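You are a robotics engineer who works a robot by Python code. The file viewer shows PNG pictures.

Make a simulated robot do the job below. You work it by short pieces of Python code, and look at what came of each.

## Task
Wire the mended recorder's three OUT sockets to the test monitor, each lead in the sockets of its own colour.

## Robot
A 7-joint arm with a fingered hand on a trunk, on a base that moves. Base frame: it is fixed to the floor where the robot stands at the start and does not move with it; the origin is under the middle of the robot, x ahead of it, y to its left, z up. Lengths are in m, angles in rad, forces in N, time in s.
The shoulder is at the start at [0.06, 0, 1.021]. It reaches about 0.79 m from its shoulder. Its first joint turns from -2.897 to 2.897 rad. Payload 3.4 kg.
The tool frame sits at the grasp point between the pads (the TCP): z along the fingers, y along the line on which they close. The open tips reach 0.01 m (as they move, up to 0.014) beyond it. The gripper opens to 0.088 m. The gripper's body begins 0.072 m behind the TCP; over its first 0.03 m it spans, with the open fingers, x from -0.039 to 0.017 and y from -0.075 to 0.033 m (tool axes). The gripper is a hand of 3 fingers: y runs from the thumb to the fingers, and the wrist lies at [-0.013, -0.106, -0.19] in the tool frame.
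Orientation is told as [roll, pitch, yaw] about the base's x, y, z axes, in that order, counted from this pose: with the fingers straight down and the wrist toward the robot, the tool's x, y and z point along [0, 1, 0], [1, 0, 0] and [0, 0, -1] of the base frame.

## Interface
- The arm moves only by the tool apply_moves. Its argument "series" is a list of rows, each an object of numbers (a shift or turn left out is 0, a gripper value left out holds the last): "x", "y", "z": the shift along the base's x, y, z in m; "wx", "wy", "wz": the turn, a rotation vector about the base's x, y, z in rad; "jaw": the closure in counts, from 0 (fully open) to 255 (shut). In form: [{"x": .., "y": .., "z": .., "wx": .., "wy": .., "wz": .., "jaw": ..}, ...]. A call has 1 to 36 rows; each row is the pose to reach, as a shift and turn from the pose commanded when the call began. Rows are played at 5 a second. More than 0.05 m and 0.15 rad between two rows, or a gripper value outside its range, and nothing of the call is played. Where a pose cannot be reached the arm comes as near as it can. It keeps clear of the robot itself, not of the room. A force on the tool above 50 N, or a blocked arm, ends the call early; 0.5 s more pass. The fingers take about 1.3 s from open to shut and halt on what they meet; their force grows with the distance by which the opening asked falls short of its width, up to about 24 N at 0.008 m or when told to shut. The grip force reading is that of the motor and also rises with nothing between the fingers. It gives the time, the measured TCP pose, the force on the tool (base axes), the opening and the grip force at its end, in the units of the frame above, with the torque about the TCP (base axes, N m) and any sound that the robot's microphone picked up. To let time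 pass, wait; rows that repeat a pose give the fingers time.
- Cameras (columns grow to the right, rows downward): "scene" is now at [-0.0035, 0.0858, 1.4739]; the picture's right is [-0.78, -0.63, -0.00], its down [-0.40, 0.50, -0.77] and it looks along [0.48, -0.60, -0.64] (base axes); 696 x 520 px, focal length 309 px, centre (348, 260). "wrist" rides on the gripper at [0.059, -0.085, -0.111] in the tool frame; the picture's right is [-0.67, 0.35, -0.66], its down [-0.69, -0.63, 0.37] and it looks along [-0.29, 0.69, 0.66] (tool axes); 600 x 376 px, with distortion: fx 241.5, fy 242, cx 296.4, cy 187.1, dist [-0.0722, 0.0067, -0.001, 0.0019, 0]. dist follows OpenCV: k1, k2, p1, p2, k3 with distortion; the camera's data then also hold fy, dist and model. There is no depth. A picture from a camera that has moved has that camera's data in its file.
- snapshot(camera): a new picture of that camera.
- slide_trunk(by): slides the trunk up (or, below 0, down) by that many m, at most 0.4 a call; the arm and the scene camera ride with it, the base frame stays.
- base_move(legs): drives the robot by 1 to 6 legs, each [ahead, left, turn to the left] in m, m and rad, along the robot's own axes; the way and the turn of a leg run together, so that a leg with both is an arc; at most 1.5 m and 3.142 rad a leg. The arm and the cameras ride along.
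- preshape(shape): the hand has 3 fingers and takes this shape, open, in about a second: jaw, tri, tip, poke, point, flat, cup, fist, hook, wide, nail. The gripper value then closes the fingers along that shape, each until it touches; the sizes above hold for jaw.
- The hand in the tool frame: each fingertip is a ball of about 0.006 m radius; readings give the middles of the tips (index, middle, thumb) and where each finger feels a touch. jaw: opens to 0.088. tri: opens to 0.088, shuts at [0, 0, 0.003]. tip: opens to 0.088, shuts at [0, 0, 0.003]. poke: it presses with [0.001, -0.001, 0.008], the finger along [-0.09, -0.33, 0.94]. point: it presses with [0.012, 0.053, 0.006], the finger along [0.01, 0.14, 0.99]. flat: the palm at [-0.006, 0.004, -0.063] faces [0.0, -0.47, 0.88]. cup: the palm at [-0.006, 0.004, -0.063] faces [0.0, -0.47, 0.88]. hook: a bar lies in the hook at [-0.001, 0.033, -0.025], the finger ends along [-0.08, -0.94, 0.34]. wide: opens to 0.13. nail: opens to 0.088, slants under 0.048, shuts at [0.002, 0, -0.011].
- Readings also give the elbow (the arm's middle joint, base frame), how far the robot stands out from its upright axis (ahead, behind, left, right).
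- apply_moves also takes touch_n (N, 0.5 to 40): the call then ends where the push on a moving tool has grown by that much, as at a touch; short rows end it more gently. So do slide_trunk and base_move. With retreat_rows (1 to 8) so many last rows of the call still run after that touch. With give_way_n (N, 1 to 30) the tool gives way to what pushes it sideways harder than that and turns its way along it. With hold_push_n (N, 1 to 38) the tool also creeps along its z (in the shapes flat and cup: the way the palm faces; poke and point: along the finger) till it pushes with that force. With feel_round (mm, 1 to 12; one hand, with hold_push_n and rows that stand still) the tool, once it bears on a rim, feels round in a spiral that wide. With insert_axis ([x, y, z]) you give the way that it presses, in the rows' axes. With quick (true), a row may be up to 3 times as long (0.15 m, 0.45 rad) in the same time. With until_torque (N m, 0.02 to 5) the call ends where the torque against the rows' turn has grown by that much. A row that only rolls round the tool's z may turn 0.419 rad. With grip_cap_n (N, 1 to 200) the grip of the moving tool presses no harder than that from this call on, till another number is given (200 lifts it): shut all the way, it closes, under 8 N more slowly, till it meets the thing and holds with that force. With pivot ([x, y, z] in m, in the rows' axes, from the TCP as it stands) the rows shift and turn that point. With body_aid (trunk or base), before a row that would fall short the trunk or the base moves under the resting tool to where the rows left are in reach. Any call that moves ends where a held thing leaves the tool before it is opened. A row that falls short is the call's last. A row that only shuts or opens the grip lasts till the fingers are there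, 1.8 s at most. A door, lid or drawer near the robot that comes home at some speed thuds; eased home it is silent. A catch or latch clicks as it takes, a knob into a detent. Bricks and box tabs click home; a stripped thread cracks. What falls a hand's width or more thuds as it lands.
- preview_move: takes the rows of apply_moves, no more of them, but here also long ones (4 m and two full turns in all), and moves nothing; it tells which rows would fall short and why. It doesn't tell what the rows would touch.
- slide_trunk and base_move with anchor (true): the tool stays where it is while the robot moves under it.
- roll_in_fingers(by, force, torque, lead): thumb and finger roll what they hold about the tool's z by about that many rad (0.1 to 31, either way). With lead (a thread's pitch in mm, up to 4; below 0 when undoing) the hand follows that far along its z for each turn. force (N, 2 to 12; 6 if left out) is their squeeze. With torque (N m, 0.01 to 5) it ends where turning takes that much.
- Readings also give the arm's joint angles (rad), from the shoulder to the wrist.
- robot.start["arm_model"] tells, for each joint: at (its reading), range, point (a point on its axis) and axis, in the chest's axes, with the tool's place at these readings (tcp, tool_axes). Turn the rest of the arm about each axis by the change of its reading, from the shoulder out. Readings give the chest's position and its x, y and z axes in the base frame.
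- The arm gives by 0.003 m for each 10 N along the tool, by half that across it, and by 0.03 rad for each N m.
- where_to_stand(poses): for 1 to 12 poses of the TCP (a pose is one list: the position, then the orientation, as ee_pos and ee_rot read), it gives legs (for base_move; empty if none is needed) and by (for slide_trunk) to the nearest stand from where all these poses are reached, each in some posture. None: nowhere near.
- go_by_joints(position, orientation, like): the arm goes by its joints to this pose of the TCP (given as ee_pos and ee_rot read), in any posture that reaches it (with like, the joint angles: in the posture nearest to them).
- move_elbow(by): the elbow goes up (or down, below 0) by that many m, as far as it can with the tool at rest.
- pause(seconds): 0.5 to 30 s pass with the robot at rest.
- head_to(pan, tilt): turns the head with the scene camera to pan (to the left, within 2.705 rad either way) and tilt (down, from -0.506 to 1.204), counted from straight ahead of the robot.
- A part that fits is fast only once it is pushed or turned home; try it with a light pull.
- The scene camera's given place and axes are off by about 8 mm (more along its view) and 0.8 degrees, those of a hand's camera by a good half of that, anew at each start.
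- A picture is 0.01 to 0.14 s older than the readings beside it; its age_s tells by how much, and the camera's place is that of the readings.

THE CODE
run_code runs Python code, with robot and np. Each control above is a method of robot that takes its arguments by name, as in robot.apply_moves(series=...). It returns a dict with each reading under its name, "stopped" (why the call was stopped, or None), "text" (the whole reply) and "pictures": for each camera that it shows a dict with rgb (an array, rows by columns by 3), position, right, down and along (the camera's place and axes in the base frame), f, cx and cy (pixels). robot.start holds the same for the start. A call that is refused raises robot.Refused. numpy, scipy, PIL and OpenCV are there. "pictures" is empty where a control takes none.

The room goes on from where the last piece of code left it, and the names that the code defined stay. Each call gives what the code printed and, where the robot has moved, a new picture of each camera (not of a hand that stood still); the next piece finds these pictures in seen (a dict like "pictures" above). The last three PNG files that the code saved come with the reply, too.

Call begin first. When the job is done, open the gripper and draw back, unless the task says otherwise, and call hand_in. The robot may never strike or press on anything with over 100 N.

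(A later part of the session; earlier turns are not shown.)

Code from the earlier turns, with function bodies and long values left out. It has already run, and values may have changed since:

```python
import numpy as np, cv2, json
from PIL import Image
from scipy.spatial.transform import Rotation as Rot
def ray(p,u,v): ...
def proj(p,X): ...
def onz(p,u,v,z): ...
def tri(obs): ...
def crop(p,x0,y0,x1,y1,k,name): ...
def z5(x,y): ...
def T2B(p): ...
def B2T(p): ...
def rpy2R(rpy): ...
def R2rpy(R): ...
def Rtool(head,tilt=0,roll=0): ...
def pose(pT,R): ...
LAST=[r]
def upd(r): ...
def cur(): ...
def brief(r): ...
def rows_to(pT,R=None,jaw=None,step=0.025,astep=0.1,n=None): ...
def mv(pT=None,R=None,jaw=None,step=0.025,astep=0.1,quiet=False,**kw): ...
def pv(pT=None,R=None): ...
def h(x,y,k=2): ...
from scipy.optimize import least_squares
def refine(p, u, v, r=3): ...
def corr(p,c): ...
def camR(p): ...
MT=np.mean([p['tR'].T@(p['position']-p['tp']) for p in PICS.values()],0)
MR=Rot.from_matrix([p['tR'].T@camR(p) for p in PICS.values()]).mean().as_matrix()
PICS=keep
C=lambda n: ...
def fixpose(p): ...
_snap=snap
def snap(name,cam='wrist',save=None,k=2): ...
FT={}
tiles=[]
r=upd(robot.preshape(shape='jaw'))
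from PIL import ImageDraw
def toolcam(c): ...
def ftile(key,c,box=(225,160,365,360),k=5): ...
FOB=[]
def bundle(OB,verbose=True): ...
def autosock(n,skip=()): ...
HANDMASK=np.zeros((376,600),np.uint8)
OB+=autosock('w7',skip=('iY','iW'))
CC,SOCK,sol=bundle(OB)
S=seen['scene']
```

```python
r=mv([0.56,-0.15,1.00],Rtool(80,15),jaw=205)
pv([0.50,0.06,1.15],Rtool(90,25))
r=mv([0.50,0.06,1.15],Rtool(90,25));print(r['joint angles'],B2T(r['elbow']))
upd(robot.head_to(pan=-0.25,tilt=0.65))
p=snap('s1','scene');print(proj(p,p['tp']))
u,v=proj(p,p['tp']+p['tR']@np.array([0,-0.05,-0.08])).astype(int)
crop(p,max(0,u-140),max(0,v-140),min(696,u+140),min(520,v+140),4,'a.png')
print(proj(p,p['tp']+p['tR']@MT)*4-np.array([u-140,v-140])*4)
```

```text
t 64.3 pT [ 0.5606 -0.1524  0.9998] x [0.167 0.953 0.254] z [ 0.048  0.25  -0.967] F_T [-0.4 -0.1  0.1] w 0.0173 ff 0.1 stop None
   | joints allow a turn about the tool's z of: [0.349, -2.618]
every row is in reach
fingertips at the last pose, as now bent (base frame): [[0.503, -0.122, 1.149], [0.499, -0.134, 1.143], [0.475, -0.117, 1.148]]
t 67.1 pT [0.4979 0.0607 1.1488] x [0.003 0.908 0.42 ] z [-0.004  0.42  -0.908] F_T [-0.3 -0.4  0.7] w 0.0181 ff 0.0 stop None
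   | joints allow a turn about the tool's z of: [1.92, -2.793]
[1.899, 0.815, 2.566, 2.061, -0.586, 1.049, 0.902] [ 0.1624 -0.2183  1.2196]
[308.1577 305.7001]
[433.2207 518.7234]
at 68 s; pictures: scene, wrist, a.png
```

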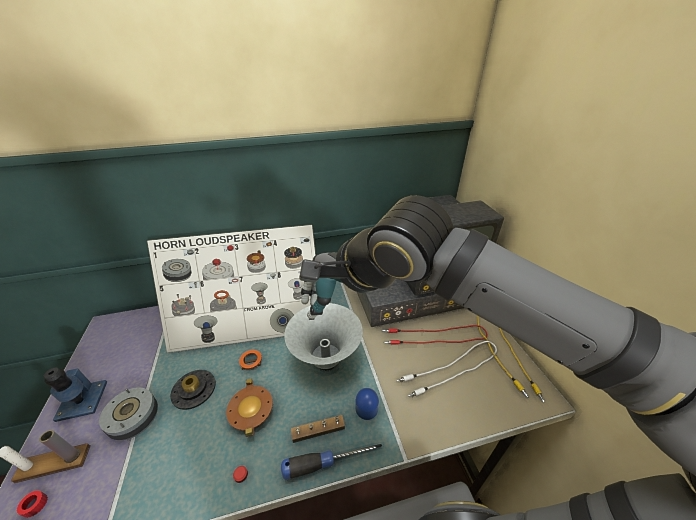

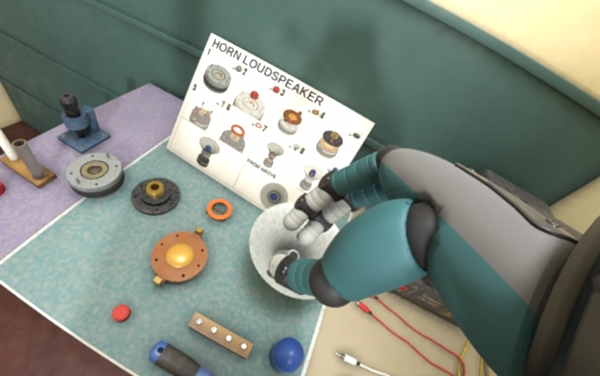

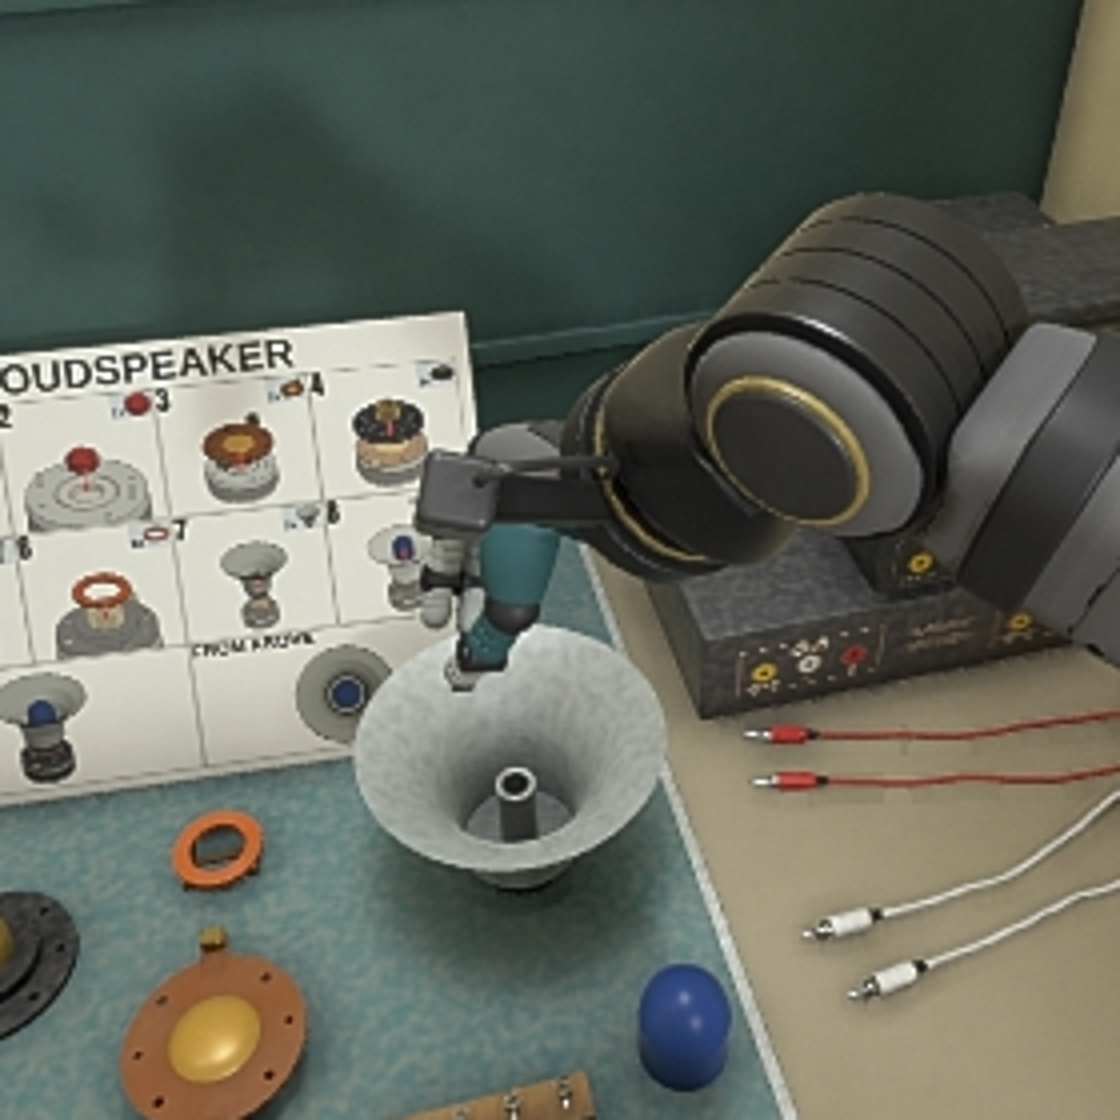

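```python
AM=robot.start['arm_model'];Q0=np.array(AM['at']);PT=np.array(AM['point']);AX=np.array(AM['axis']);AX/=np.linalg.norm(AX,axis=1)[:,None];RNG=np.array(AM['range'])
def chest(r=None):
    r=r or LAST[0];return np.array(r['chest position']),np.array(r['chest axes']).T
def fk(q,ch=None):
    cp,cR=ch or chest();R=np.eye(3);t=np.zeros(3);pts=[]
    for i in range(7):
        pts.append(cp+cR@(R@PT[i]+t))
        Ri=Rot.from_rotvec(AX[i]*(q[i]-Q0[i])).as_matrix()
        t=R@(PT[i]-Ri@PT[i])+t;R=R@Ri
    return cp+cR@(R@np.array(AM['tcp'])+t),cR@R@np.array(AM['tool_axes']).T,np.array(pts)
p_,R_,pts=fk(LAST[0]['joint angles']);print(p_,cur()[0],pts[3],LAST[0]['elbow'])
def ik(pT,R,q0,ch=None,fix=None):
    def res(q):
        p,Rq,_=fk(q,ch)
        return np.r_[(p-T2B(pT))*100,Rot.from_matrix(Rq@R.T).as_rotvec()*20,(q-q0)*0.02,[] if fix is None else [(q[2]-fix)*3]]
    so=least_squares(res,np.clip(q0,RNG[:,0]+0.01,RNG[:,1]-0.01),bounds=(RNG[:,0],RNG[:,1]))
    return so.x,np.linalg.norm(so.fun[:6])
KEY={'r2':([0.668,-0.167,0.79],Rtool(78,18,-8)),'w':([0.50,-0.16,0.79],Rtool(95,18,-8)),'oY':([0.71,-0.166,0.83],Rtool(0,18,-8)),'mR':([0.715,-0.344,0.905],Rtool(0,20,-25)),'mRpre':([0.66,-0.344,0.905],Rtool(0,20,-25)),'y':([0.45,-0.42,0.79],Rtool(0,0,0))}
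print(B2T(Rtool(0,0,-25)@np.array([-0.013,-0.106,-0.19])))
for dz in (0.0,-0.12):
    ch=(chest()[0]*[1,1,0]+[0,0,1.02+dz],chest()[1])
    for fx in (-0.5,0,0.5,1.0):
        print('dz',dz,'j3',fx)
        for k,(pT,R) in KEY.items():
            q,e=ik(pT,R,np.array([0.6,0.4,fx,1.8,0.5,0.5,-0.8]),ch,fx);print('  ',k,q.round(2),round(e,2),B2T(fk(q,ch)[2][3]).round(2))
```

```text
[ 0.4884 -0.123   1.1493] [ 0.4868 -0.1217  1.1488] [ 0.0747 -0.2612  1.2191] [0.0735, -0.262, 1.2196]
[-0.013   0.1764  0.1274]
dz 0.0 j3 -0.5
   r2 [-0.    0.72 -0.5   2.    2.1   0.71 -1.9 ] 0.0 [ 0.4  -0.07  1.2 ]
   w [ 0.31  0.51 -0.5   2.42  1.74  1.   -2.32] 0.0 [ 0.34 -0.11  1.23]
   oY [-0.42  0.8  -0.5   1.65  2.37 -0.68 -0.79] 0.0 [0.4  0.02 1.18]
   mR [-0.1   0.78 -0.5   1.57  1.87 -0.64 -0.69] 0.0 [ 0.41 -0.05  1.18]
   mRpre [-0.11  0.61 -0.5   1.84  1.62 -0.63 -0.47] 0.0 [ 0.38 -0.05  1.22]
   y [ 0.38  0.6  -0.5   2.06 -1.14  0.2   1.91] 0.0 [ 0.35 -0.13  1.22]
dz 0.0 j3 0
   r2 [ 0.45  0.65 -0.    2.    2.08  0.49 -2.13] 0.0 [ 0.37 -0.13  1.21]
   w [ 0.82  0.45  0.    2.42  1.64  0.79 -2.35] 0.0 [ 0.3  -0.16  1.24]
   oY [-0.04  0.73  0.    1.65  1.97 -0.88 -0.6 ] 0.0 [ 0.4  -0.04  1.19]
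   mR [ 0.27  0.71  0.    1.57  1.57 -0.86 -0.64] 0.0 [ 0.39 -0.1   1.19]
   mRpre [ 0.31  0.55  0.    1.84  1.44 -0.84 -0.48] 0.0 [ 0.36 -0.1   1.22]
   y [ 0.84  0.54 -0.    2.06  1.66 -0.41 -1.04] 0.0 [ 0.31 -0.17  1.23]
dz 0.0 j3 0.5
   r2 [ 0.9   0.72  0.5   2.   -0.91 -0.27  0.64] 0.0 [ 0.33 -0.19  1.2 ]
   w [ 1.33  0.51  0.5   2.42  1.51  0.58 -2.35] 0.0 [ 0.25 -0.2   1.23]
   oY [ 0.35  0.8   0.5   1.65  1.67 -1.11 -0.53] 0.0 [ 0.4  -0.11  1.18]
   mR [ 0.65  0.78  0.5   1.57  1.32 -1.08 -0.68] 0.0 [ 0.37 -0.16  1.18]
   mRpre [ 0.73  0.62  0.5   1.84  1.28 -1.04 -0.54] 0.0 [ 0.34 -0.16  1.22]
   y [ 1.29  0.6   0.5   2.06 -1.65  0.63  2.1 ] 0.0 [ 0.26 -0.21  1.22]
dz 0.0 j3 1.0
   r2 [ 1.33  1.03  1.    2.    0.67 -0.19 -1.3 ] 0.0 [ 0.28 -0.27  1.14]
   w [ 1.85  0.81  1.    2.42  0.99  0.21 -2.04] 0.0 [ 0.17 -0.25  1.19]
   oY [ 0.69  1.06  1.    1.65  1.33 -1.42 -0.56] 0.0 [ 0.4  -0.18  1.13]
   mR [ 0.97  1.02  1.    1.57  1.02 -1.35 -0.8 ] 0.0 [ 0.36 -0.22  1.14]
   mRpre [ 1.11  0.86  1.    1.84  1.05 -1.31 -0.67] 0.0 [ 0.32 -0.23  1.18]
   y [ 1.72  0.87  1.    2.06 -1.86  0.96  2.01] 0.0 [ 0.2  -0.26  1.17]
dz -0.12 j3 -0.5
   r2 [-0.    0.35 -0.5   2.01  1.55  0.56 -1.42] 0.0 [ 0.32 -0.07  1.13]
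   w [ 0.32 -0.02 -0.5   2.44  1.2   0.85 -1.74] 0.0 [ 0.22 -0.07  1.16]
   oY [-0.42  0.53 -0.5   1.61  2.42 -0.89 -1.05] 0.0 [ 0.35 -0.    1.11]
   mR [-0.09  0.55 -0.5   1.48  2.08 -0.74 -1.11] 0.0 [ 0.36 -0.05  1.11]
   mRpre [-0.12  0.35 -0.5   1.76  1.88 -0.72 -0.96] 0.0 [ 0.32 -0.05  1.13]
   y [ 0.38  0.25 -0.5   2.03 -0.67  0.49  1.27] 0.0 [ 0.28 -0.1   1.15]
dz -0.12 j3 0
   r2 [ 0.45  0.31  0.    2.01  1.42  0.43 -1.4 ] 0.0 [ 0.3  -0.1   1.14]
   w [ 0.82 -0.02 -0.    2.44  1.21  0.85 -1.74] 0.0 [ 0.22 -0.07  1.16]
   oY [-0.04  0.48  0.    1.61  2.15 -1.02 -0.92] 0.0 [ 0.35 -0.05  1.11]
   mR [ 0.27  0.51  0.    1.48  1.82 -0.89 -1.03] 0.0 [ 0.35 -0.09  1.11]
   mRpre [ 0.31  0.31  0.    1.76  1.73 -0.84 -0.92] 0.0 [ 0.31 -0.09  1.14]
   y [ 0.84  0.22 -0.    2.03 -0.86  0.56  1.4 ] 0.0 [ 0.26 -0.12  1.15]
dz -0.12 j3 0.5
   r2 [ 0.9   0.35  0.5   2.01  1.23  0.3  -1.31] 0.0 [ 0.29 -0.13  1.13]
   w [ 1.32 -0.02  0.5   2.44  1.22  0.86 -1.74] 0.0 [ 0.22 -0.07  1.16]
   oY [ 0.35  0.53  0.5   1.61  1.93 -1.16 -0.83] 0.0 [ 0.36 -0.09  1.11]
   mR [ 0.64  0.55  0.5   1.48  1.59 -1.05 -1.  ] 0.0 [ 0.34 -0.13  1.11]
   mRpre [ 0.74  0.35  0.5   1.76  1.6  -0.96 -0.91] 0.0 [ 0.3  -0.12  1.13]
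   y [ 1.3   0.25  0.5   2.03 -1.02  0.63  1.5 ] 0.0 [ 0.24 -0.14  1.15]
dz -0.12 j3 1.0
   r2 [ 1.32  0.52  1.    2.01  0.44  0.14 -0.67] 0.0 [ 0.26 -0.18  1.12]
   w [ 1.83 -0.03  1.    2.44  1.23  0.88 -1.75] 0.0 [ 0.23 -0.07  1.16]
   oY [ 0.69  0.72  1.    1.61  1.65 -1.39 -0.78] 0.0 [ 0.36 -0.15  1.08]
   mR [ 0.96  0.73  1.    1.48  1.32 -1.27 -1.03] 0.0 [ 0.33 -0.19  1.08]
   mRpre [ 1.12  0.5   1.    1.76  1.42 -1.15 -0.92] 0.0 [ 0.29 -0.17  1.12]
   y [ 1.73  0.37  1.    2.03 -1.22  0.77  1.6 ] 0.0 [ 0.21 -0.17  1.14]
at 68 s; pictures: none, as the robot has not moved
```

```python
HANDPTS=[((0.062,-0.092,-0.118),0.02),((-0.013,-0.106,-0.19),0.055),((-0.013,-0.064,-0.134),0.04),
 ((0.005,0.021,-0.085),0.013),((-0.027,0.021,-0.085),0.013),((0.005,-0.06,-0.085),0.015),((-0.027,-0.06,-0.085),0.015),((-0.011,-0.02,-0.095),0.028),
 ((0.009,0.022,-0.045),0.009),((-0.014,0.022,-0.045),0.009),((0.007,0.019,-0.018),0.007),((0.0,-0.028,-0.02),0.009),((0.003,-0.036,-0.05),0.015)]
def boxd(p,lo,hi):
    d=np.maximum(np.array(lo)-p,p-np.array(hi));return np.linalg.norm(np.maximum(d,0))+min(d.max(),0)
def envd(p):
    ds=dict(rec=boxd(p,[0.728,-0.49,0.78],[0.97,-0.122,0.875]),mon=boxd(p,[0.731,-0.475,0.87],[0.97,-0.243,1.11]),wall=p[1]+0.497,table=p[2]-0.783 if p[0]>0.36 else 1)
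    for nm,c,rad,top in (('horn',(0.65,0.023),0.09,0.905),('blue',(0.506,-0.043),0.025,0.85)):
        d=np.array([np.hypot(p[0]-c[0],p[1]-c[1])-rad,p[2]-top]);ds[nm]=np.linalg.norm(np.maximum(d,0))+min(d.max(),0)
    ds['card']=boxd(p,[0.72,0.0,0.78],[0.95,0.45,1.03])
    return ds
def clear(pT,R,n=3):
    out=[]
    for i,(q,rad) in enumerate(HANDPTS):
        P=np.array(pT)+B2T(R@np.array(q))
        for k,d in envd(P).items(): out.append((round(float(d-rad),4),i,k))
    return sorted(out)[:n]
tgt=([0.50,-0.12,1.02],Rtool(85,18,-8))
q1,e=ik(*tgt,np.array([0.5,0.0,0,2.2,1.0,0.8,-1.5]),None,0);print(q1,e)
qa=np.array(LAST[0]['joint angles'])
for f in np.linspace(0,1,9):
    p_,R_,pts=fk(qa+(q1-qa)*f);print(B2T(p_).round(3),clear(B2T(p_),R_,1),B2T(pts[3]).round(2))
for t,ro in [(15,0),(18,-8),(18,-20),(18,-30),(25,-10),(30,0),(35,0)]:
    print(t,ro,[clear(SOCK[k]-[0.015,0,0],Rtool(-1,t,ro),2) for k in('mR','mW','oR')])
```

```text
[ 0.6625 -0.4912  0.      2.4479  0.9212  0.8354 -1.0165] 2.9164530470339683e-05
[0.5   0.06  1.149] [(0.237, 10, 'card')] [ 0.16 -0.22  1.22]
[0.497 0.071 1.048] [(0.1563, 10, 'horn')] [ 0.2  -0.19  1.24]
[0.479 0.063 0.972] [(0.0862, 9, 'horn')] [ 0.23 -0.16  1.26]
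[0.461 0.041 0.922] [(0.0508, 4, 'horn')] [ 0.25 -0.13  1.27]
[0.453 0.011 0.897] [(0.0403, 3, 'horn')] [ 0.25 -0.09  1.28]
[ 0.458 -0.024  0.895] [(0.043, 10, 'blue')] [ 0.23 -0.06  1.28]
[ 0.473 -0.058  0.917] [(0.0688, 10, 'blue')] [ 0.21 -0.03  1.28]
[ 0.49 -0.09  0.96] [(0.1055, 10, 'horn')] [ 0.17 -0.    1.28]
[ 0.5  -0.12  1.02] [(0.1661, 10, 'horn')] [0.13 0.01 1.27]
15 0 [[(-0.0295, 0, 'mon'), (0.0052, 10, 'mon')], [(0.0042, 0, 'mon'), (0.0049, 10, 'mon')], [(0.0058, 10, 'rec'), (0.0089, 8, 'rec')]]
18 -8 [[(-0.012, 0, 'mon'), (0.0062, 10, 'mon')], [(0.0058, 10, 'mon'), (0.0102, 8, 'mon')], [(0.0067, 10, 'rec'), (0.0112, 11, 'rec')]]
18 -20 [[(0.0061, 10, 'mon'), (0.01, 0, 'mon')], [(0.0057, 10, 'mon'), (0.0101, 8, 'mon')], [(0.0005, 1, 'horn'), (0.0066, 10, 'rec')]]
18 -30 [[(0.006, 10, 'mon'), (0.0103, 8, 'mon')], [(0.0057, 10, 'mon'), (0.0099, 8, 'mon')], [(-0.0296, 1, 'horn'), (0.0066, 10, 'rec')]]
25 -10 [[(-0.0062, 0, 'mon'), (0.0085, 10, 'mon')], [(0.0082, 10, 'mon'), (0.0125, 11, 'mon')], [(0.0091, 10, 'rec'), (0.0135, 11, 'rec')]]
30 0 [[(-0.0023, 0, 'mon'), (0.0103, 10, 'mon')], [(0.0099, 10, 'mon'), (0.0102, 0, 'mon')], [(0.0108, 10, 'rec'), (0.0151, 11, 'rec')]]
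35 0 [[(0.0093, 0, 'mon'), (0.0119, 10, 'mon')], [(0.0116, 10, 'mon'), (0.0156, 11, 'mon')], [(0.0125, 10, 'rec'), (0.0165, 11, 'rec')]]
at 68 s; pictures: none, as the robot has not moved
```

```python
r=mv([0.52,-0.12,1.06],Rtool(85,10,0));print(r['joint angles'],B2T(r['elbow']))
r=upd(robot.move_elbow(by=0.06));brief(r);print(r['joint angles'],B2T(r['elbow']))
upd(robot.head_to(pan=-0.45,tilt=0.85))
r=mv([0.60,-0.20,0.92],Rtool(80,18,-8));print(r['joint angles'],B2T(r['elbow']))
```

```text
t 70.5 pT [ 0.5204 -0.12    1.0605] x [0.08  0.98  0.182] z [ 0.019  0.181 -0.983] F_T [-0.2 -0.4 -1. ] w 0.0181 ff 0.1 stop None
   | joints allow a turn about the tool's z of: [2.618, -2.443]
[2.082, 1.019, 2.267, 2.183, -0.874, 1.063, 0.541] [ 0.1173 -0.2463  1.1783]
t 71.5 pT [ 0.5214 -0.1195  1.0613] x [0.081 0.981 0.178] z [ 0.02   0.177 -0.984] F_T [ 0.3 -0.2  0.2] w 0.0181 ff 0.0 stop None
[2.442, 0.714, 2.358, 2.185, -0.422, 0.846, 0.199] [ 0.0977 -0.1668  1.2303]
t 74.8 pT [ 0.6006 -0.2006  0.9193] x [0.13  0.943 0.305] z [ 0.178  0.281 -0.943] F_T [-0.2  0.8 -0.8] w 0.0181 ff 0.0 stop None
   | joints allow a turn about the tool's z of: [3.491, -3.142]
[1.88, 0.745, 1.452, 2.161, -0.536, 0.262, 0.021] [ 0.1776 -0.2325  1.2126]
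at 75 s; pictures: scene, wrist
```

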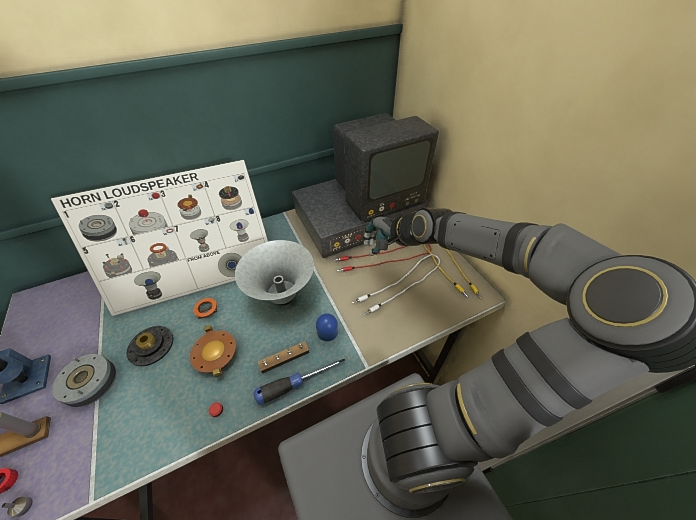

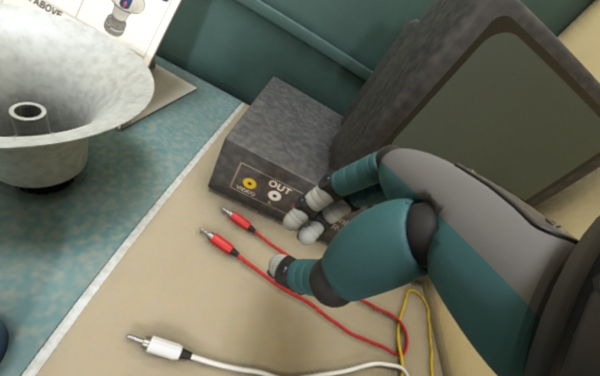

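```python
def jj(r): print(r['joint angles'],B2T(r['elbow']).round(3))
def settle(): return upd(robot.pause(seconds=0.5))
snap('w8')
r=mv([0.63,-0.27,0.90],Rtool(40,18,-8));jj(r);settle();snap('w9')
r=mv([0.655,-0.344,0.905],Rtool(-1,18,-22));jj(r);settle();snap('w10',save='a.png')
Image.fromarray(robot.snapshot(camera='scene')['pictures']['scene']['rgb']).save('c.png')
r=mv([0.66,-0.234,0.84],Rtool(-1,18,-3));jj(r);settle();snap('w11',save='b.png')
HANDMASK[190:260,275:335]=1;HANDMASK[245:310,260:335]=1
new=[]
for n in ('w8','w9','w10','w11'): new+=autosock(n)
```

```text
t 77.1 pT [ 0.6299 -0.2698  0.9021] x [0.697 0.647 0.308] z [ 0.327  0.095 -0.94 ] F_T [-0.3  0.4  0. ] w 0.0181 ff 0.1 stop None
   | joints allow a turn about the tool's z of: [0.0, 0.0]
[0.52, 0.251, 0.009, 2.14, 0.143, -0.094, 0.29] [ 0.289 -0.1    1.265]
t 79.8 pT [ 0.6549 -0.3432  0.9038] x [0.954 0.098 0.284] z [ 0.301 -0.356 -0.885] F_T [0.  0.5 0. ] w 0.0181 ff 0.0 stop None
   | joints allow a turn about the tool's z of: [2.269, -0.175]
[-0.684, 1.449, -1.517, 1.81, 1.1, 0.461, 0.75] [0.422 0.086 1.049]
t 82.5 pT [ 0.6617 -0.2359  0.8408] x [ 0.952 -0.003  0.306] z [ 0.306 -0.062 -0.95 ] F_T [ 0.5 -0.   0.1] w 0.0181 ff 0.1 stop None
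   | joints allow a turn about the tool's z of: [2.269, -0.175]
[-0.846, 1.368, -1.422, 1.862, 1.14, 0.646, 0.86] [0.394 0.118 1.066]
w8 oW 274.2 195.5 d 0.8 0.8
w8 oY 249.2 183.2 d 0.8 0.7
w9 iY 288.9 186.2 d -0.0 -1.0
w9 mR 303.4 135.4 d 0.0 -1.2
w9 mW 275.5 132.4 d -0.1 -1.3
w9 mY 241.6 128.9 d -0.2 -1.5
w9 oR 173.3 194.6 d -0.4 -1.3
w9 oW 129.5 197.7 d -0.2 -1.3
w9 oY 78.2 201.3 d -0.3 -1.4
w10 iW 196.7 217.3 d 1.5 -0.6
w10 iY 177.3 240.8 d 4.3 1.9
w10 mR 182.9 176.1 d 2.1 3.8
w10 mW 139.9 200.7 d 1.6 4.2
w10 mY 74.2 242.2 d 5.9 5.0
w11 iW 283.7 104.1 d -0.4 1.6
w11 iY 273.0 114.1 d 0.6 0.2
w11 mR 295.7 46.8 d 2.1 3.3
w11 mW 276.8 56.0 d 0.2 4.6
w11 mY 257.6 60.4 d 5.0 -2.2
w11 oR 195.8 201.4 d 6.7 4.8
w11 oW 148.9 241.4 d 1.7 3.0
w11 oY 93.2 298.6 d 1.7 1.6
at 83 s; pictures: scene, wrist, a.png, c.png, b.png
```

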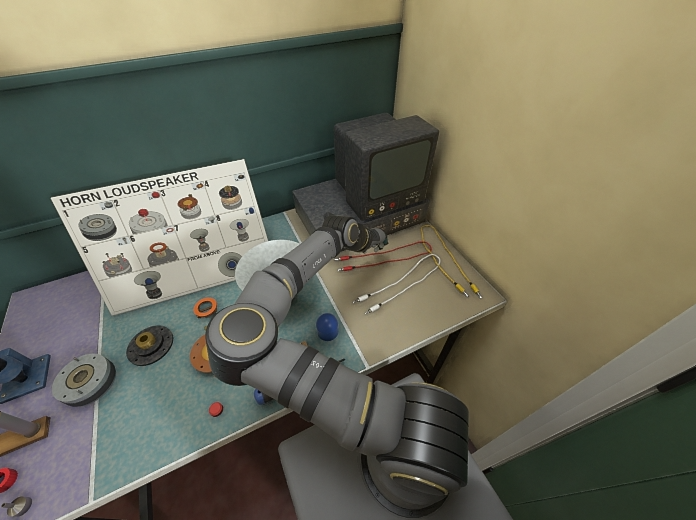

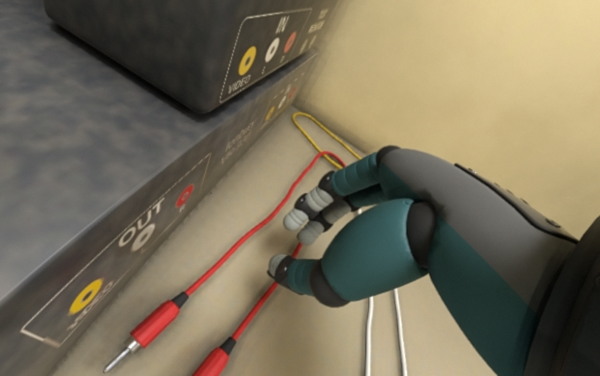

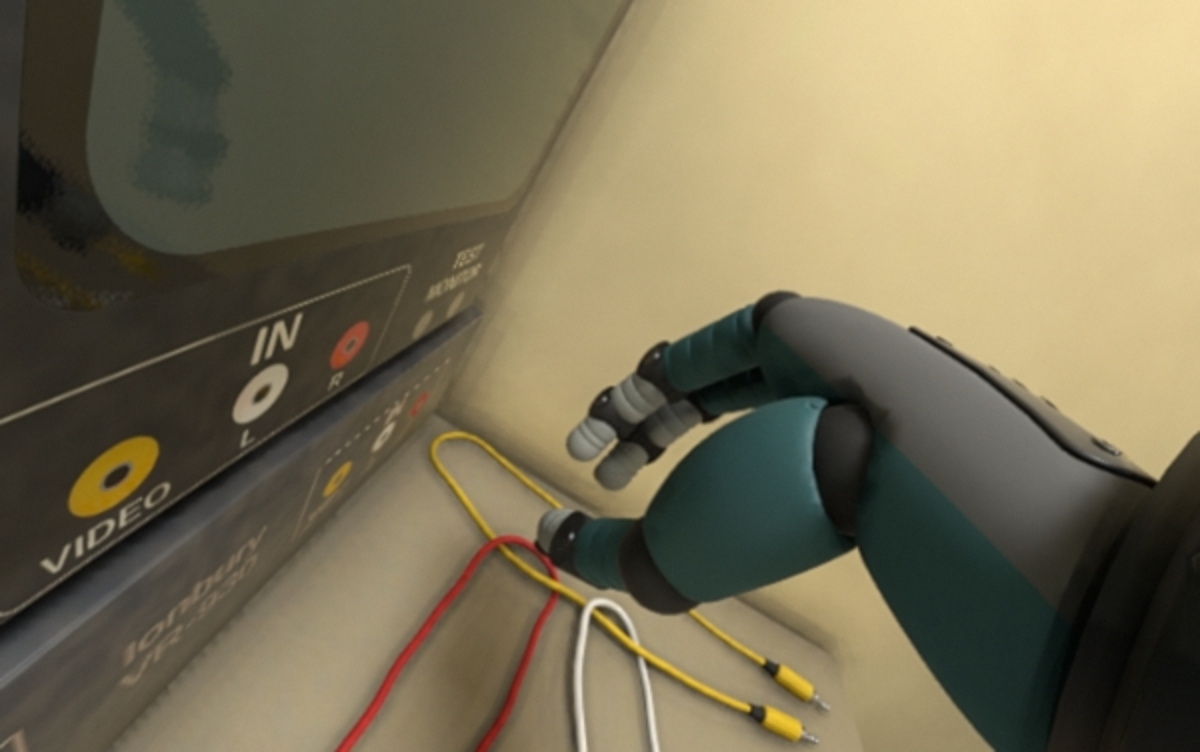

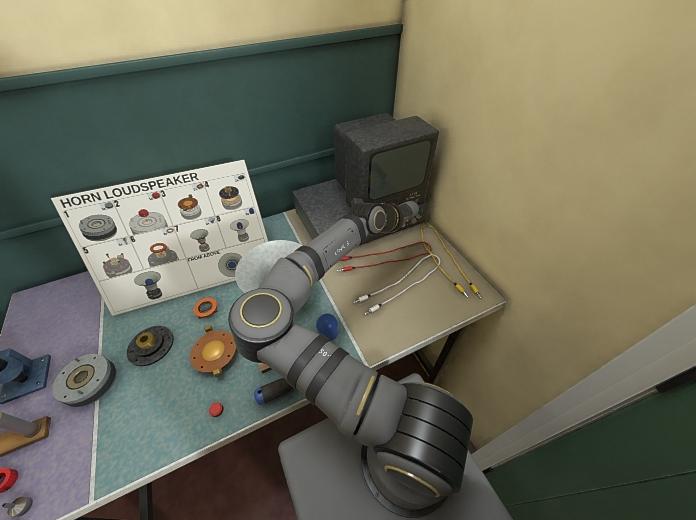

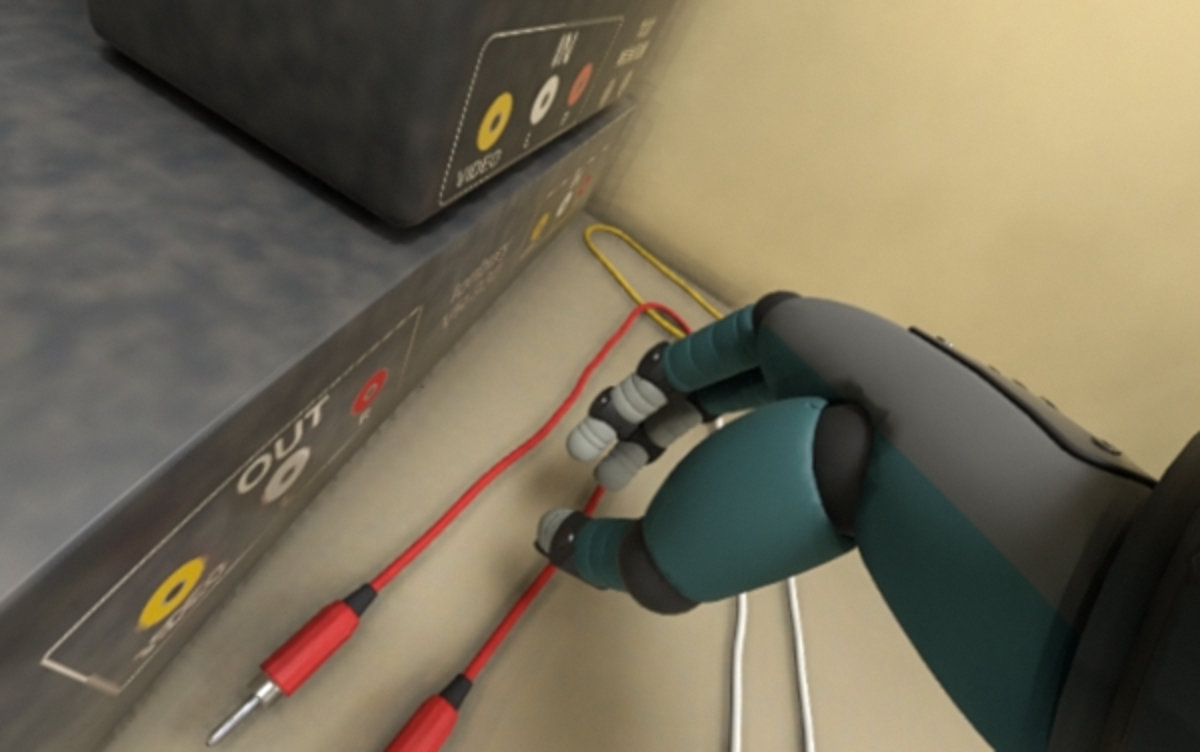

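```python
for n in ['w1','w2','w3','w4','w5','w6','w7','w8','w9','w10','w11']:
    p=PICS[n];print(n,B2T(p['position0']-p['position']),B2T(Rot.from_matrix(p['R0']@camR(p).T).as_rotvec()),p['age_s'])
man={'w10':dict(mY=(117,476),mW=(259,395),mR=(349,345),iY=(337,479),iW=(384,438)),'w11':dict(oY=(174,592),oW=(287,475),oR=(370,392),mY=(494,121),mW=(544,99),mR=(579,85))}
new=[o for o in new if o[0] in('w8','w9')]
for n,d in man.items():
    for k,q in d.items():
        u,v=h(*q);print(n,k,np.array([u,v])-proj(C(n),T2B(SOCK[k])));new.append((n,k,u,v))
_=bundle(OB+new)
print(LAST[0]['text'])
```

```text
w1 [-0.     -0.0005  0.0005] [-0.0008  0.0015 -0.0014] 0.113
w2 [ 0.0012  0.0012 -0.0003] [ 0.0016 -0.0006 -0.0002] 0.112
w3 [ 0.0003 -0.0006  0.0013] [-0.      0.0019 -0.0017] 0.118
w4 [ 0.     -0.0003 -0.0005] [-0.0006 -0.0023 -0.0006] 0.111
w5 [ 0.0011 -0.0002  0.0006] [-0.0001  0.0005  0.0027] 0.109
w6 [ 0.0014  0.0015 -0.0009] [-0.0011 -0.0007 -0.0003] 0.108
w7 [ 0.0004 -0.0016 -0.0015] [-0.0012  0.0006  0.0008] 0.117
w8 [ 0.0001 -0.0013 -0.0005] [-0.0028  0.0002 -0.0009] 0.11
w9 [-0.0007  0.001  -0.0012] [-0.0007  0.0026 -0.0008] 0.136
w10 [ 0.0005 -0.0004  0.    ] [-0.0011  0.0013 -0.0001] 0.118
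w11 [ 0.0005 -0.0009 -0.0015] [ 0.0006 -0.0003 -0.0001] 0.133
w10 mY [-10.0383   0.6212]
w10 mW [-9.0555  0.7026]
w10 mR [-6.5495 -0.0907]
w10 iY [-4.754   0.3553]
w10 iW [-3.4762  0.8294]
w11 oY [-4.673  -1.2932]
w11 oW [-4.0121 -1.1509]
w11 oR [-4.3951 -0.8574]
w11 mY [-5.763  -2.3915]
w11 mW [-4.8094 -2.1593]
w11 mR [-4.3088 -1.1934]
cam [-0.0021 -0.0052  0.0072 -0.0007  0.0042 -0.0037] [0.0003 0.0003 0.0002 0.0011 0.0013 0.0011] rms 0.6082988506126513 fing 1.3175327640470635
iW [ 0.7288 -0.4017  0.8254] [0.0004 0.001  0.0009]
iY [ 0.7297 -0.368   0.8252] [0.0003 0.0008 0.0008]
mR [ 0.7351 -0.3471  0.8994] [0.0002 0.0005 0.0004]
mW [ 0.7354 -0.3127  0.8994] [0.0002 0.0004 0.0003]
mY [ 0.7356 -0.2787  0.8995] [0.0002 0.0003 0.0003]
oR [ 0.7305 -0.2357  0.8255] [0.0003 0.0003 0.0004]
oW [ 0.731  -0.2014  0.8253] [0.0003 0.0002 0.0004]
oY [ 0.7315 -0.1675  0.8253] [0.0003 0.0002 0.0005]
t: 83.0
ee_pos: [0.5328, -0.4567, 0.8411]
ee_rot: [0.312, -0.058, -1.959]
force: [0.9, 0.0, -0.1]
mean force: [-0.03, 0.25, -0.21]
ft_torque: [-0.01, 0.01, 0.0]
width: 0.0181
finger_force: 0.2
shape: jaw
fingertips: [[0.0052, 0.0148, 0.0031], [-0.009, 0.0141, 0.0035], [0.0002, -0.0147, 0.0017]]
joint angles: [-0.845, 1.367, -1.424, 1.859, 1.14, 0.648, 0.859]
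elbow: [0.4103, -0.0306, 1.066]
trunk travel left (down, up): [-0.494, 0.096]
robot x, y, heading: [0.1127, -0.1021, -0.369]
stands out: [0.558, 0.272, 0.257, 0.28]
chest position: [0.1119, -0.097, 1.0193]
chest axes: [[0.9326, -0.361, 0.0001], [0.361, 0.9326, -0.0007], [0.0002, 0.0007, 1.0]]
head pan, tilt: [-0.449, 0.852]
at 83 s; pictures: none, as the robot has not moved
```

```python
OB+=new
CC,SOCK,sol=bundle(OB)
for nm,obs in dict(r1tip=[('w1',477,243),('w2',453,253),('w4',15,80),('w5',23,508),('w11',208,744)],
  r1boot=[('w1',521,309),('w2',515,345),('w4',139,179),('w5',192,494),('w11',372,588)],
  r2boot=[('w1',479,335),('w2',455,383),('w4',41,235),('w5',184,601),('w11',467,677)]).items():
    X,e=tri([(C(n),*h(x,y)) for n,x,y in obs]);print(nm,B2T(X),e)
r=mv([0.63,-0.21,0.88],Rtool(40,17,-4),jaw=180);jj(r)
r=mv([0.66,-0.175,0.85],Rtool(79,17,-4));jj(r)
print(clear([0.665,-0.165,0.79],Rtool(79,17,-4)))
r=mv([0.664,-0.168,0.82],Rtool(79,17,-4),step=0.015);jj(r);settle();snap('g1',save='a.png')
```

```text
cam [-0.0021 -0.0052  0.0072 -0.0007  0.0042 -0.0037] [0.0003 0.0003 0.0002 0.0011 0.0013 0.0011] rms 0.6082988506126513 fing 1.3175327640470635
iW [ 0.7288 -0.4017  0.8254] [0.0004 0.001  0.0009]
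iY [ 0.7297 -0.368   0.8252] [0.0003 0.0008 0.0008]
mR [ 0.7351 -0.3471  0.8994] [0.0002 0.0005 0.0004]
mW [ 0.7354 -0.3127  0.8994] [0.0002 0.0004 0.0003]
mY [ 0.7356 -0.2787  0.8995] [0.0002 0.0003 0.0003]
oR [ 0.7305 -0.2357  0.8255] [0.0003 0.0003 0.0004]
oW [ 0.731  -0.2014  0.8253] [0.0003 0.0002 0.0004]
oY [ 0.7315 -0.1675  0.8253] [0.0003 0.0002 0.0005]
r1tip [ 0.7111 -0.149   0.7875] [0.0013, 0.0014, 0.0003, 0.0011, 0.0015]
r1boot [ 0.6989 -0.1992  0.7866] [0.001, 0.0013, 0.0004, 0.0005, 0.0003]
r2boot [ 0.6596 -0.1899  0.7865] [0.0007, 0.0005, 0.0005, 0.0005, 0.0004]
t 85.2 pT [ 0.6288 -0.2095  0.879 ] x [0.716 0.632 0.298] z [ 0.272  0.141 -0.952] F_T [-0.1  1.  -0.4] w 0.0272 ff 0.0 stop None
   | joints allow a turn about the tool's z of: [0.0, -2.793]
[-0.805, 0.703, -1.307, 2.204, 1.874, 0.429, -0.906] [0.348 0.05  1.215]
t 87.0 pT [ 0.6601 -0.1752  0.8496] x [0.164 0.945 0.282] z [ 0.115  0.266 -0.957] F_T [-0.4 -0.4 -0.1] w 0.0272 ff 0.0 stop None
   | joints allow a turn about the tool's z of: [2.793, -2.269]
[-0.464, 0.841, -1.107, 1.986, 1.892, 0.96, -1.433] [0.397 0.011 1.183]
[(0.0151, 11, 'table'), (0.0205, 10, 'table'), (0.0365, 8, 'rec')]
t 88.1 pT [ 0.6645 -0.1671  0.8211] x [0.165 0.94  0.298] z [ 0.122  0.28  -0.952] F_T [ 0.4 -0.   0.8] w 0.0272 ff 0.2 stop None
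   | joints allow a turn about the tool's z of: [0.698, -2.443]
[-0.436, 0.913, -1.044, 1.979, 2.0, 0.97, -1.487] [0.41  0.015 1.168]
at 89 s; pictures: scene, wrist, a.png
```

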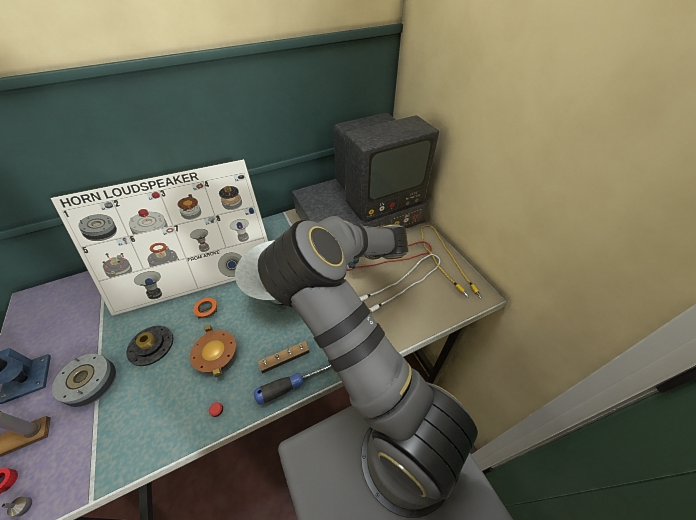

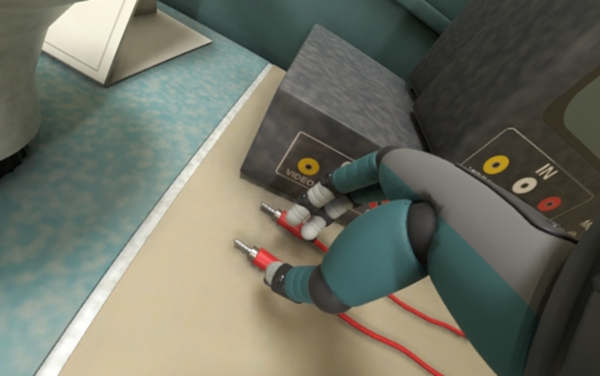

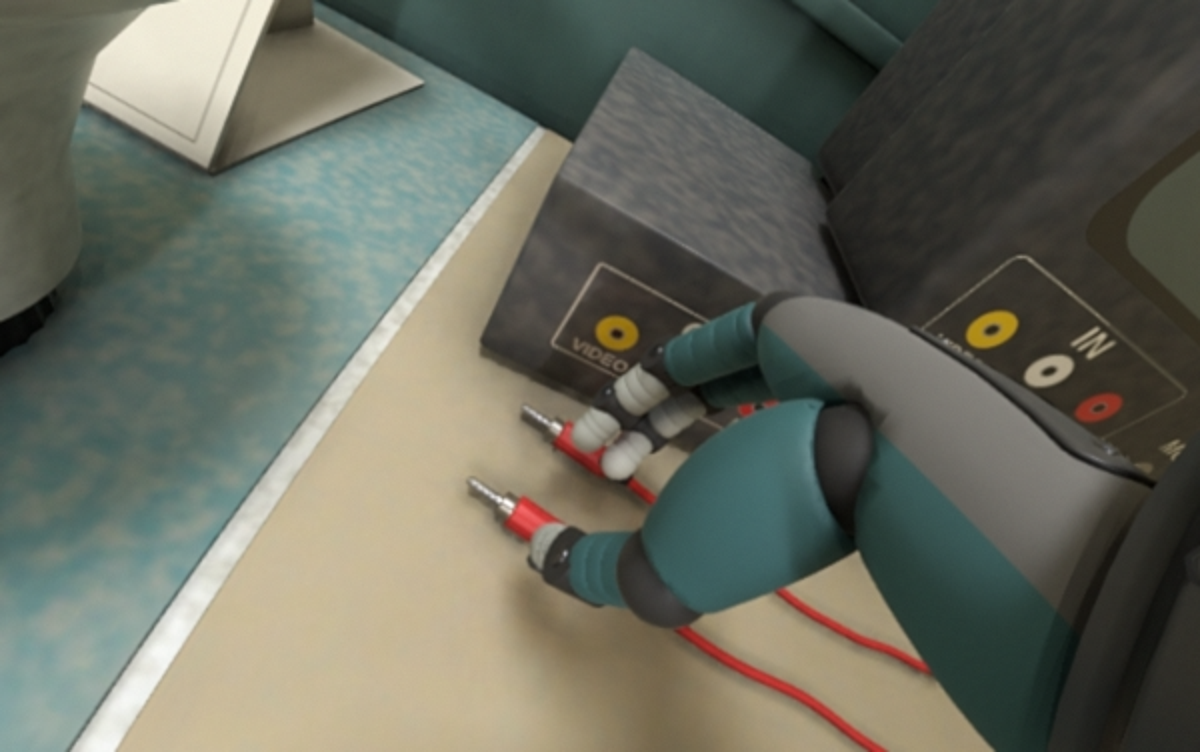

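```python
PROF=[(0,0.0006),(0.001,0.0015),(0.012,0.0017),(0.012,0.0042),(0.0165,0.0042),(0.0165,0.0055),(0.037,0.0055),(0.041,0.0046),(0.041,0.0036),(0.051,0.0023)]
def plug_outline(cam,tip,d):
    d=d/np.linalg.norm(d);e1=np.cross(d,[0.1,0.2,1]);e1/=np.linalg.norm(e1);e2=np.cross(d,e1)
    a=np.linspace(0,2*np.pi,32,endpoint=False);ring=np.outer(np.cos(a),e1)+np.outer(np.sin(a),e2)
    hulls=[]
    for grp in ([0,1,2],[3,4],[5,6,7],[8,9]):
        P=np.vstack([tip-d*PROF[i][0]+ring*PROF[i][1] for i in grp])
        hulls.append(cv2.convexHull(proj(cam,P).astype(np.float32))[:,0])
    return hulls
def show(p,box,k,name,plugs=(),pts=(),lines=(),gamma=1.0):
    x0,y0,x1,y1=[int(b) for b in box];x0=max(x0,0);y0=max(y0,0);x1=min(x1,p['rgb'].shape[1]);y1=min(y1,p['rgb'].shape[0])
    a=(255*(p['rgb'][y0:y1,x0:x1]/255.)**gamma).astype(np.uint8)
    im=Image.fromarray(a).resize(((x1-x0)*k,(y1-y0)*k),Image.BICUBIC);d=ImageDraw.Draw(im)
    f=lambda q:((q[0]-x0+0.5)*k-0.5,(q[1]-y0+0.5)*k-0.5)
    for tip,dd in plugs:
        for hl in plug_outline(p,tip,dd): d.line([f(q) for q in list(hl)+[hl[0]]],fill=(0,255,0))
    for X in pts:
        u,v=f(proj(p,X));d.line([u-5,v,u+5,v],fill='cyan');d.line([u,v-5,u,v+5],fill='cyan')
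    for A,B in lines: d.line([f(proj(p,A)),f(proj(p,B))],fill='magenta')
    if name: im.save(name)
    global BOX;BOX=(x0,y0,k)
    return im
def px(x,y,box=None):
    x0,y0,k=box or BOX;return (x0+(x+0.5)/k-0.5,y0+(y+0.5)/k-0.5)
def hd(deg,pitch=0): 
    a=np.radians(deg);b=np.radians(pitch);return T2B([np.cos(a)*np.cos(b),np.sin(a)*np.cos(b),np.sin(b)])
ZP=0.787
p=C('g1')
tip=onz(p,*h(468,481),ZP);b=onz(p,*h(524,517),ZP);print(B2T(tip),B2T(b))
tip1=onz(p,*h(521,409),ZP);b1=onz(p,*h(631,485),ZP);print(B2T(tip1),B2T(b1),np.linalg.norm(tip1-b1))
d=B2T(tip)-np.array([0.6596,-0.1899,ZP]);print(np.degrees(np.arctan2(d[1],d[0])),np.linalg.norm(d))
show(p,(220,185,340,290),9,'a.png',plugs=[(tip,T2B(d)),(tip1,tip1-b1)])
print(proj(p,T2B(SOCK['oY'])),h(616,333))
```

```text
[ 0.6718 -0.1378  0.787 ] [ 0.6671 -0.1601  0.787 ]
[ 0.7102 -0.147   0.787 ] [ 0.6974 -0.1993  0.787 ] 0.05378849787872861
76.81974486743172 0.053459820490168924
[309.0768 167.5405] (307.75, 166.25)
at 89 s; pictures: a.png
```

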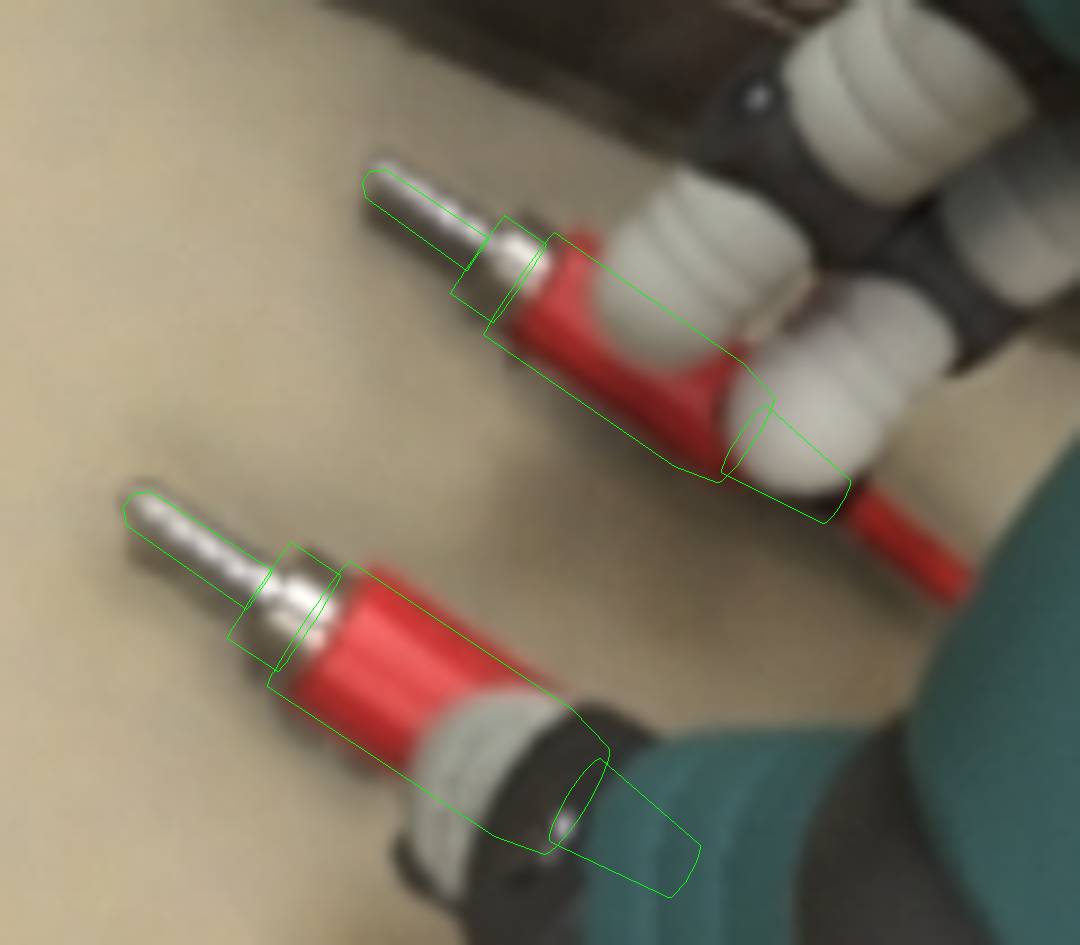

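```python
PROF=[(0,0.0007),(0.0012,0.0018),(0.0135,0.0018),(0.0135,0.0044),(0.0185,0.0044),(0.0185,0.0058),(0.0385,0.0058),(0.0425,0.0048),(0.0425,0.0037),(0.053,0.0024)]
Rg=Rtool(77,17,-4)
g=B2T(tip)-B2T(hd(77))*0.029
mv([g[0],g[1],0.805],Rg,step=0.01)
r=mv([g[0],g[1],0.783],Rg,step=0.002,touch_n=2.5);print(r['text'])
settle();snap('g2')
show(C('g2'),(220,170,350,300),8,'a.png',plugs=[(tip,hd(77))])
```

```text
t 89.5 pT [ 0.6646 -0.1663  0.8046] x [0.196 0.937 0.29 ] z [ 0.13   0.268 -0.955] F_T [-0.2  0.2 -0.7] w 0.0272 ff 0.1 stop None
   | joints allow a turn about the tool's z of: [0.524, -2.443]
t 91.6 pT [ 0.6658 -0.1655  0.794 ] x [0.196 0.937 0.29 ] z [ 0.13   0.268 -0.955] F_T [0.1 0.  1.6] w 0.0273 ff 0.1 stop stopped in row 8: the force on the tool changed by as much as was asked; the commanded pose now lies on the row's line, as far along as the tool got
   | touch: [-, [-0.013, 0.0171, 0.0108], [-0.0053, -0.0208, 0.0087]]
   | joints allow a turn about the tool's z of: [0.524, -2.443]
   | stopped in row 8: the force on the tool changed by as much as was asked; the commanded pose now lies on the row's line, as far along as the tool got
t: 91.6
ee_pos: [0.5625, -0.3928, 0.794]
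ee_rot: [0.295, -0.069, -0.593]
force: [0.1, 0.0, 1.6]
ft_torque: [-0.01, -0.02, 0.06]
width: 0.0273
finger_force: 0.1
shape: jaw
fingertips: [[0.0051, 0.0179, 0.0033], [-0.0099, 0.0186, 0.0025], [-0.0003, -0.0205, 0.0018]]
touch: [-, [-0.013, 0.0171, 0.0108], [-0.0053, -0.0208, 0.0087]]
joint angles: [-0.421, 0.969, -0.986, 1.977, 2.1, 0.934, -1.529]
elbow: [0.3946, -0.137, 1.1538]
joints allow a turn about the tool's z of: [0.524, -2.443]
trunk travel left (down, up): [-0.493, 0.097]
robot x, y, heading: [0.1127, -0.1021, -0.369]
stands out: [0.571, 0.272, 0.257, 0.28]
chest position: [0.1113, -0.0971, 1.0199]
chest axes: [[0.9326, -0.361, 0.0002], [0.361, 0.9326, -0.0005], [0.0, 0.0005, 1.0]]
head pan, tilt: [-0.449, 0.852]
stopped in row 8: the force on the tool changed by as much as was asked; the commanded pose now lies on the row's line, as far along as the tool got
at 92 s; pictures: scene, wrist, a.png
```

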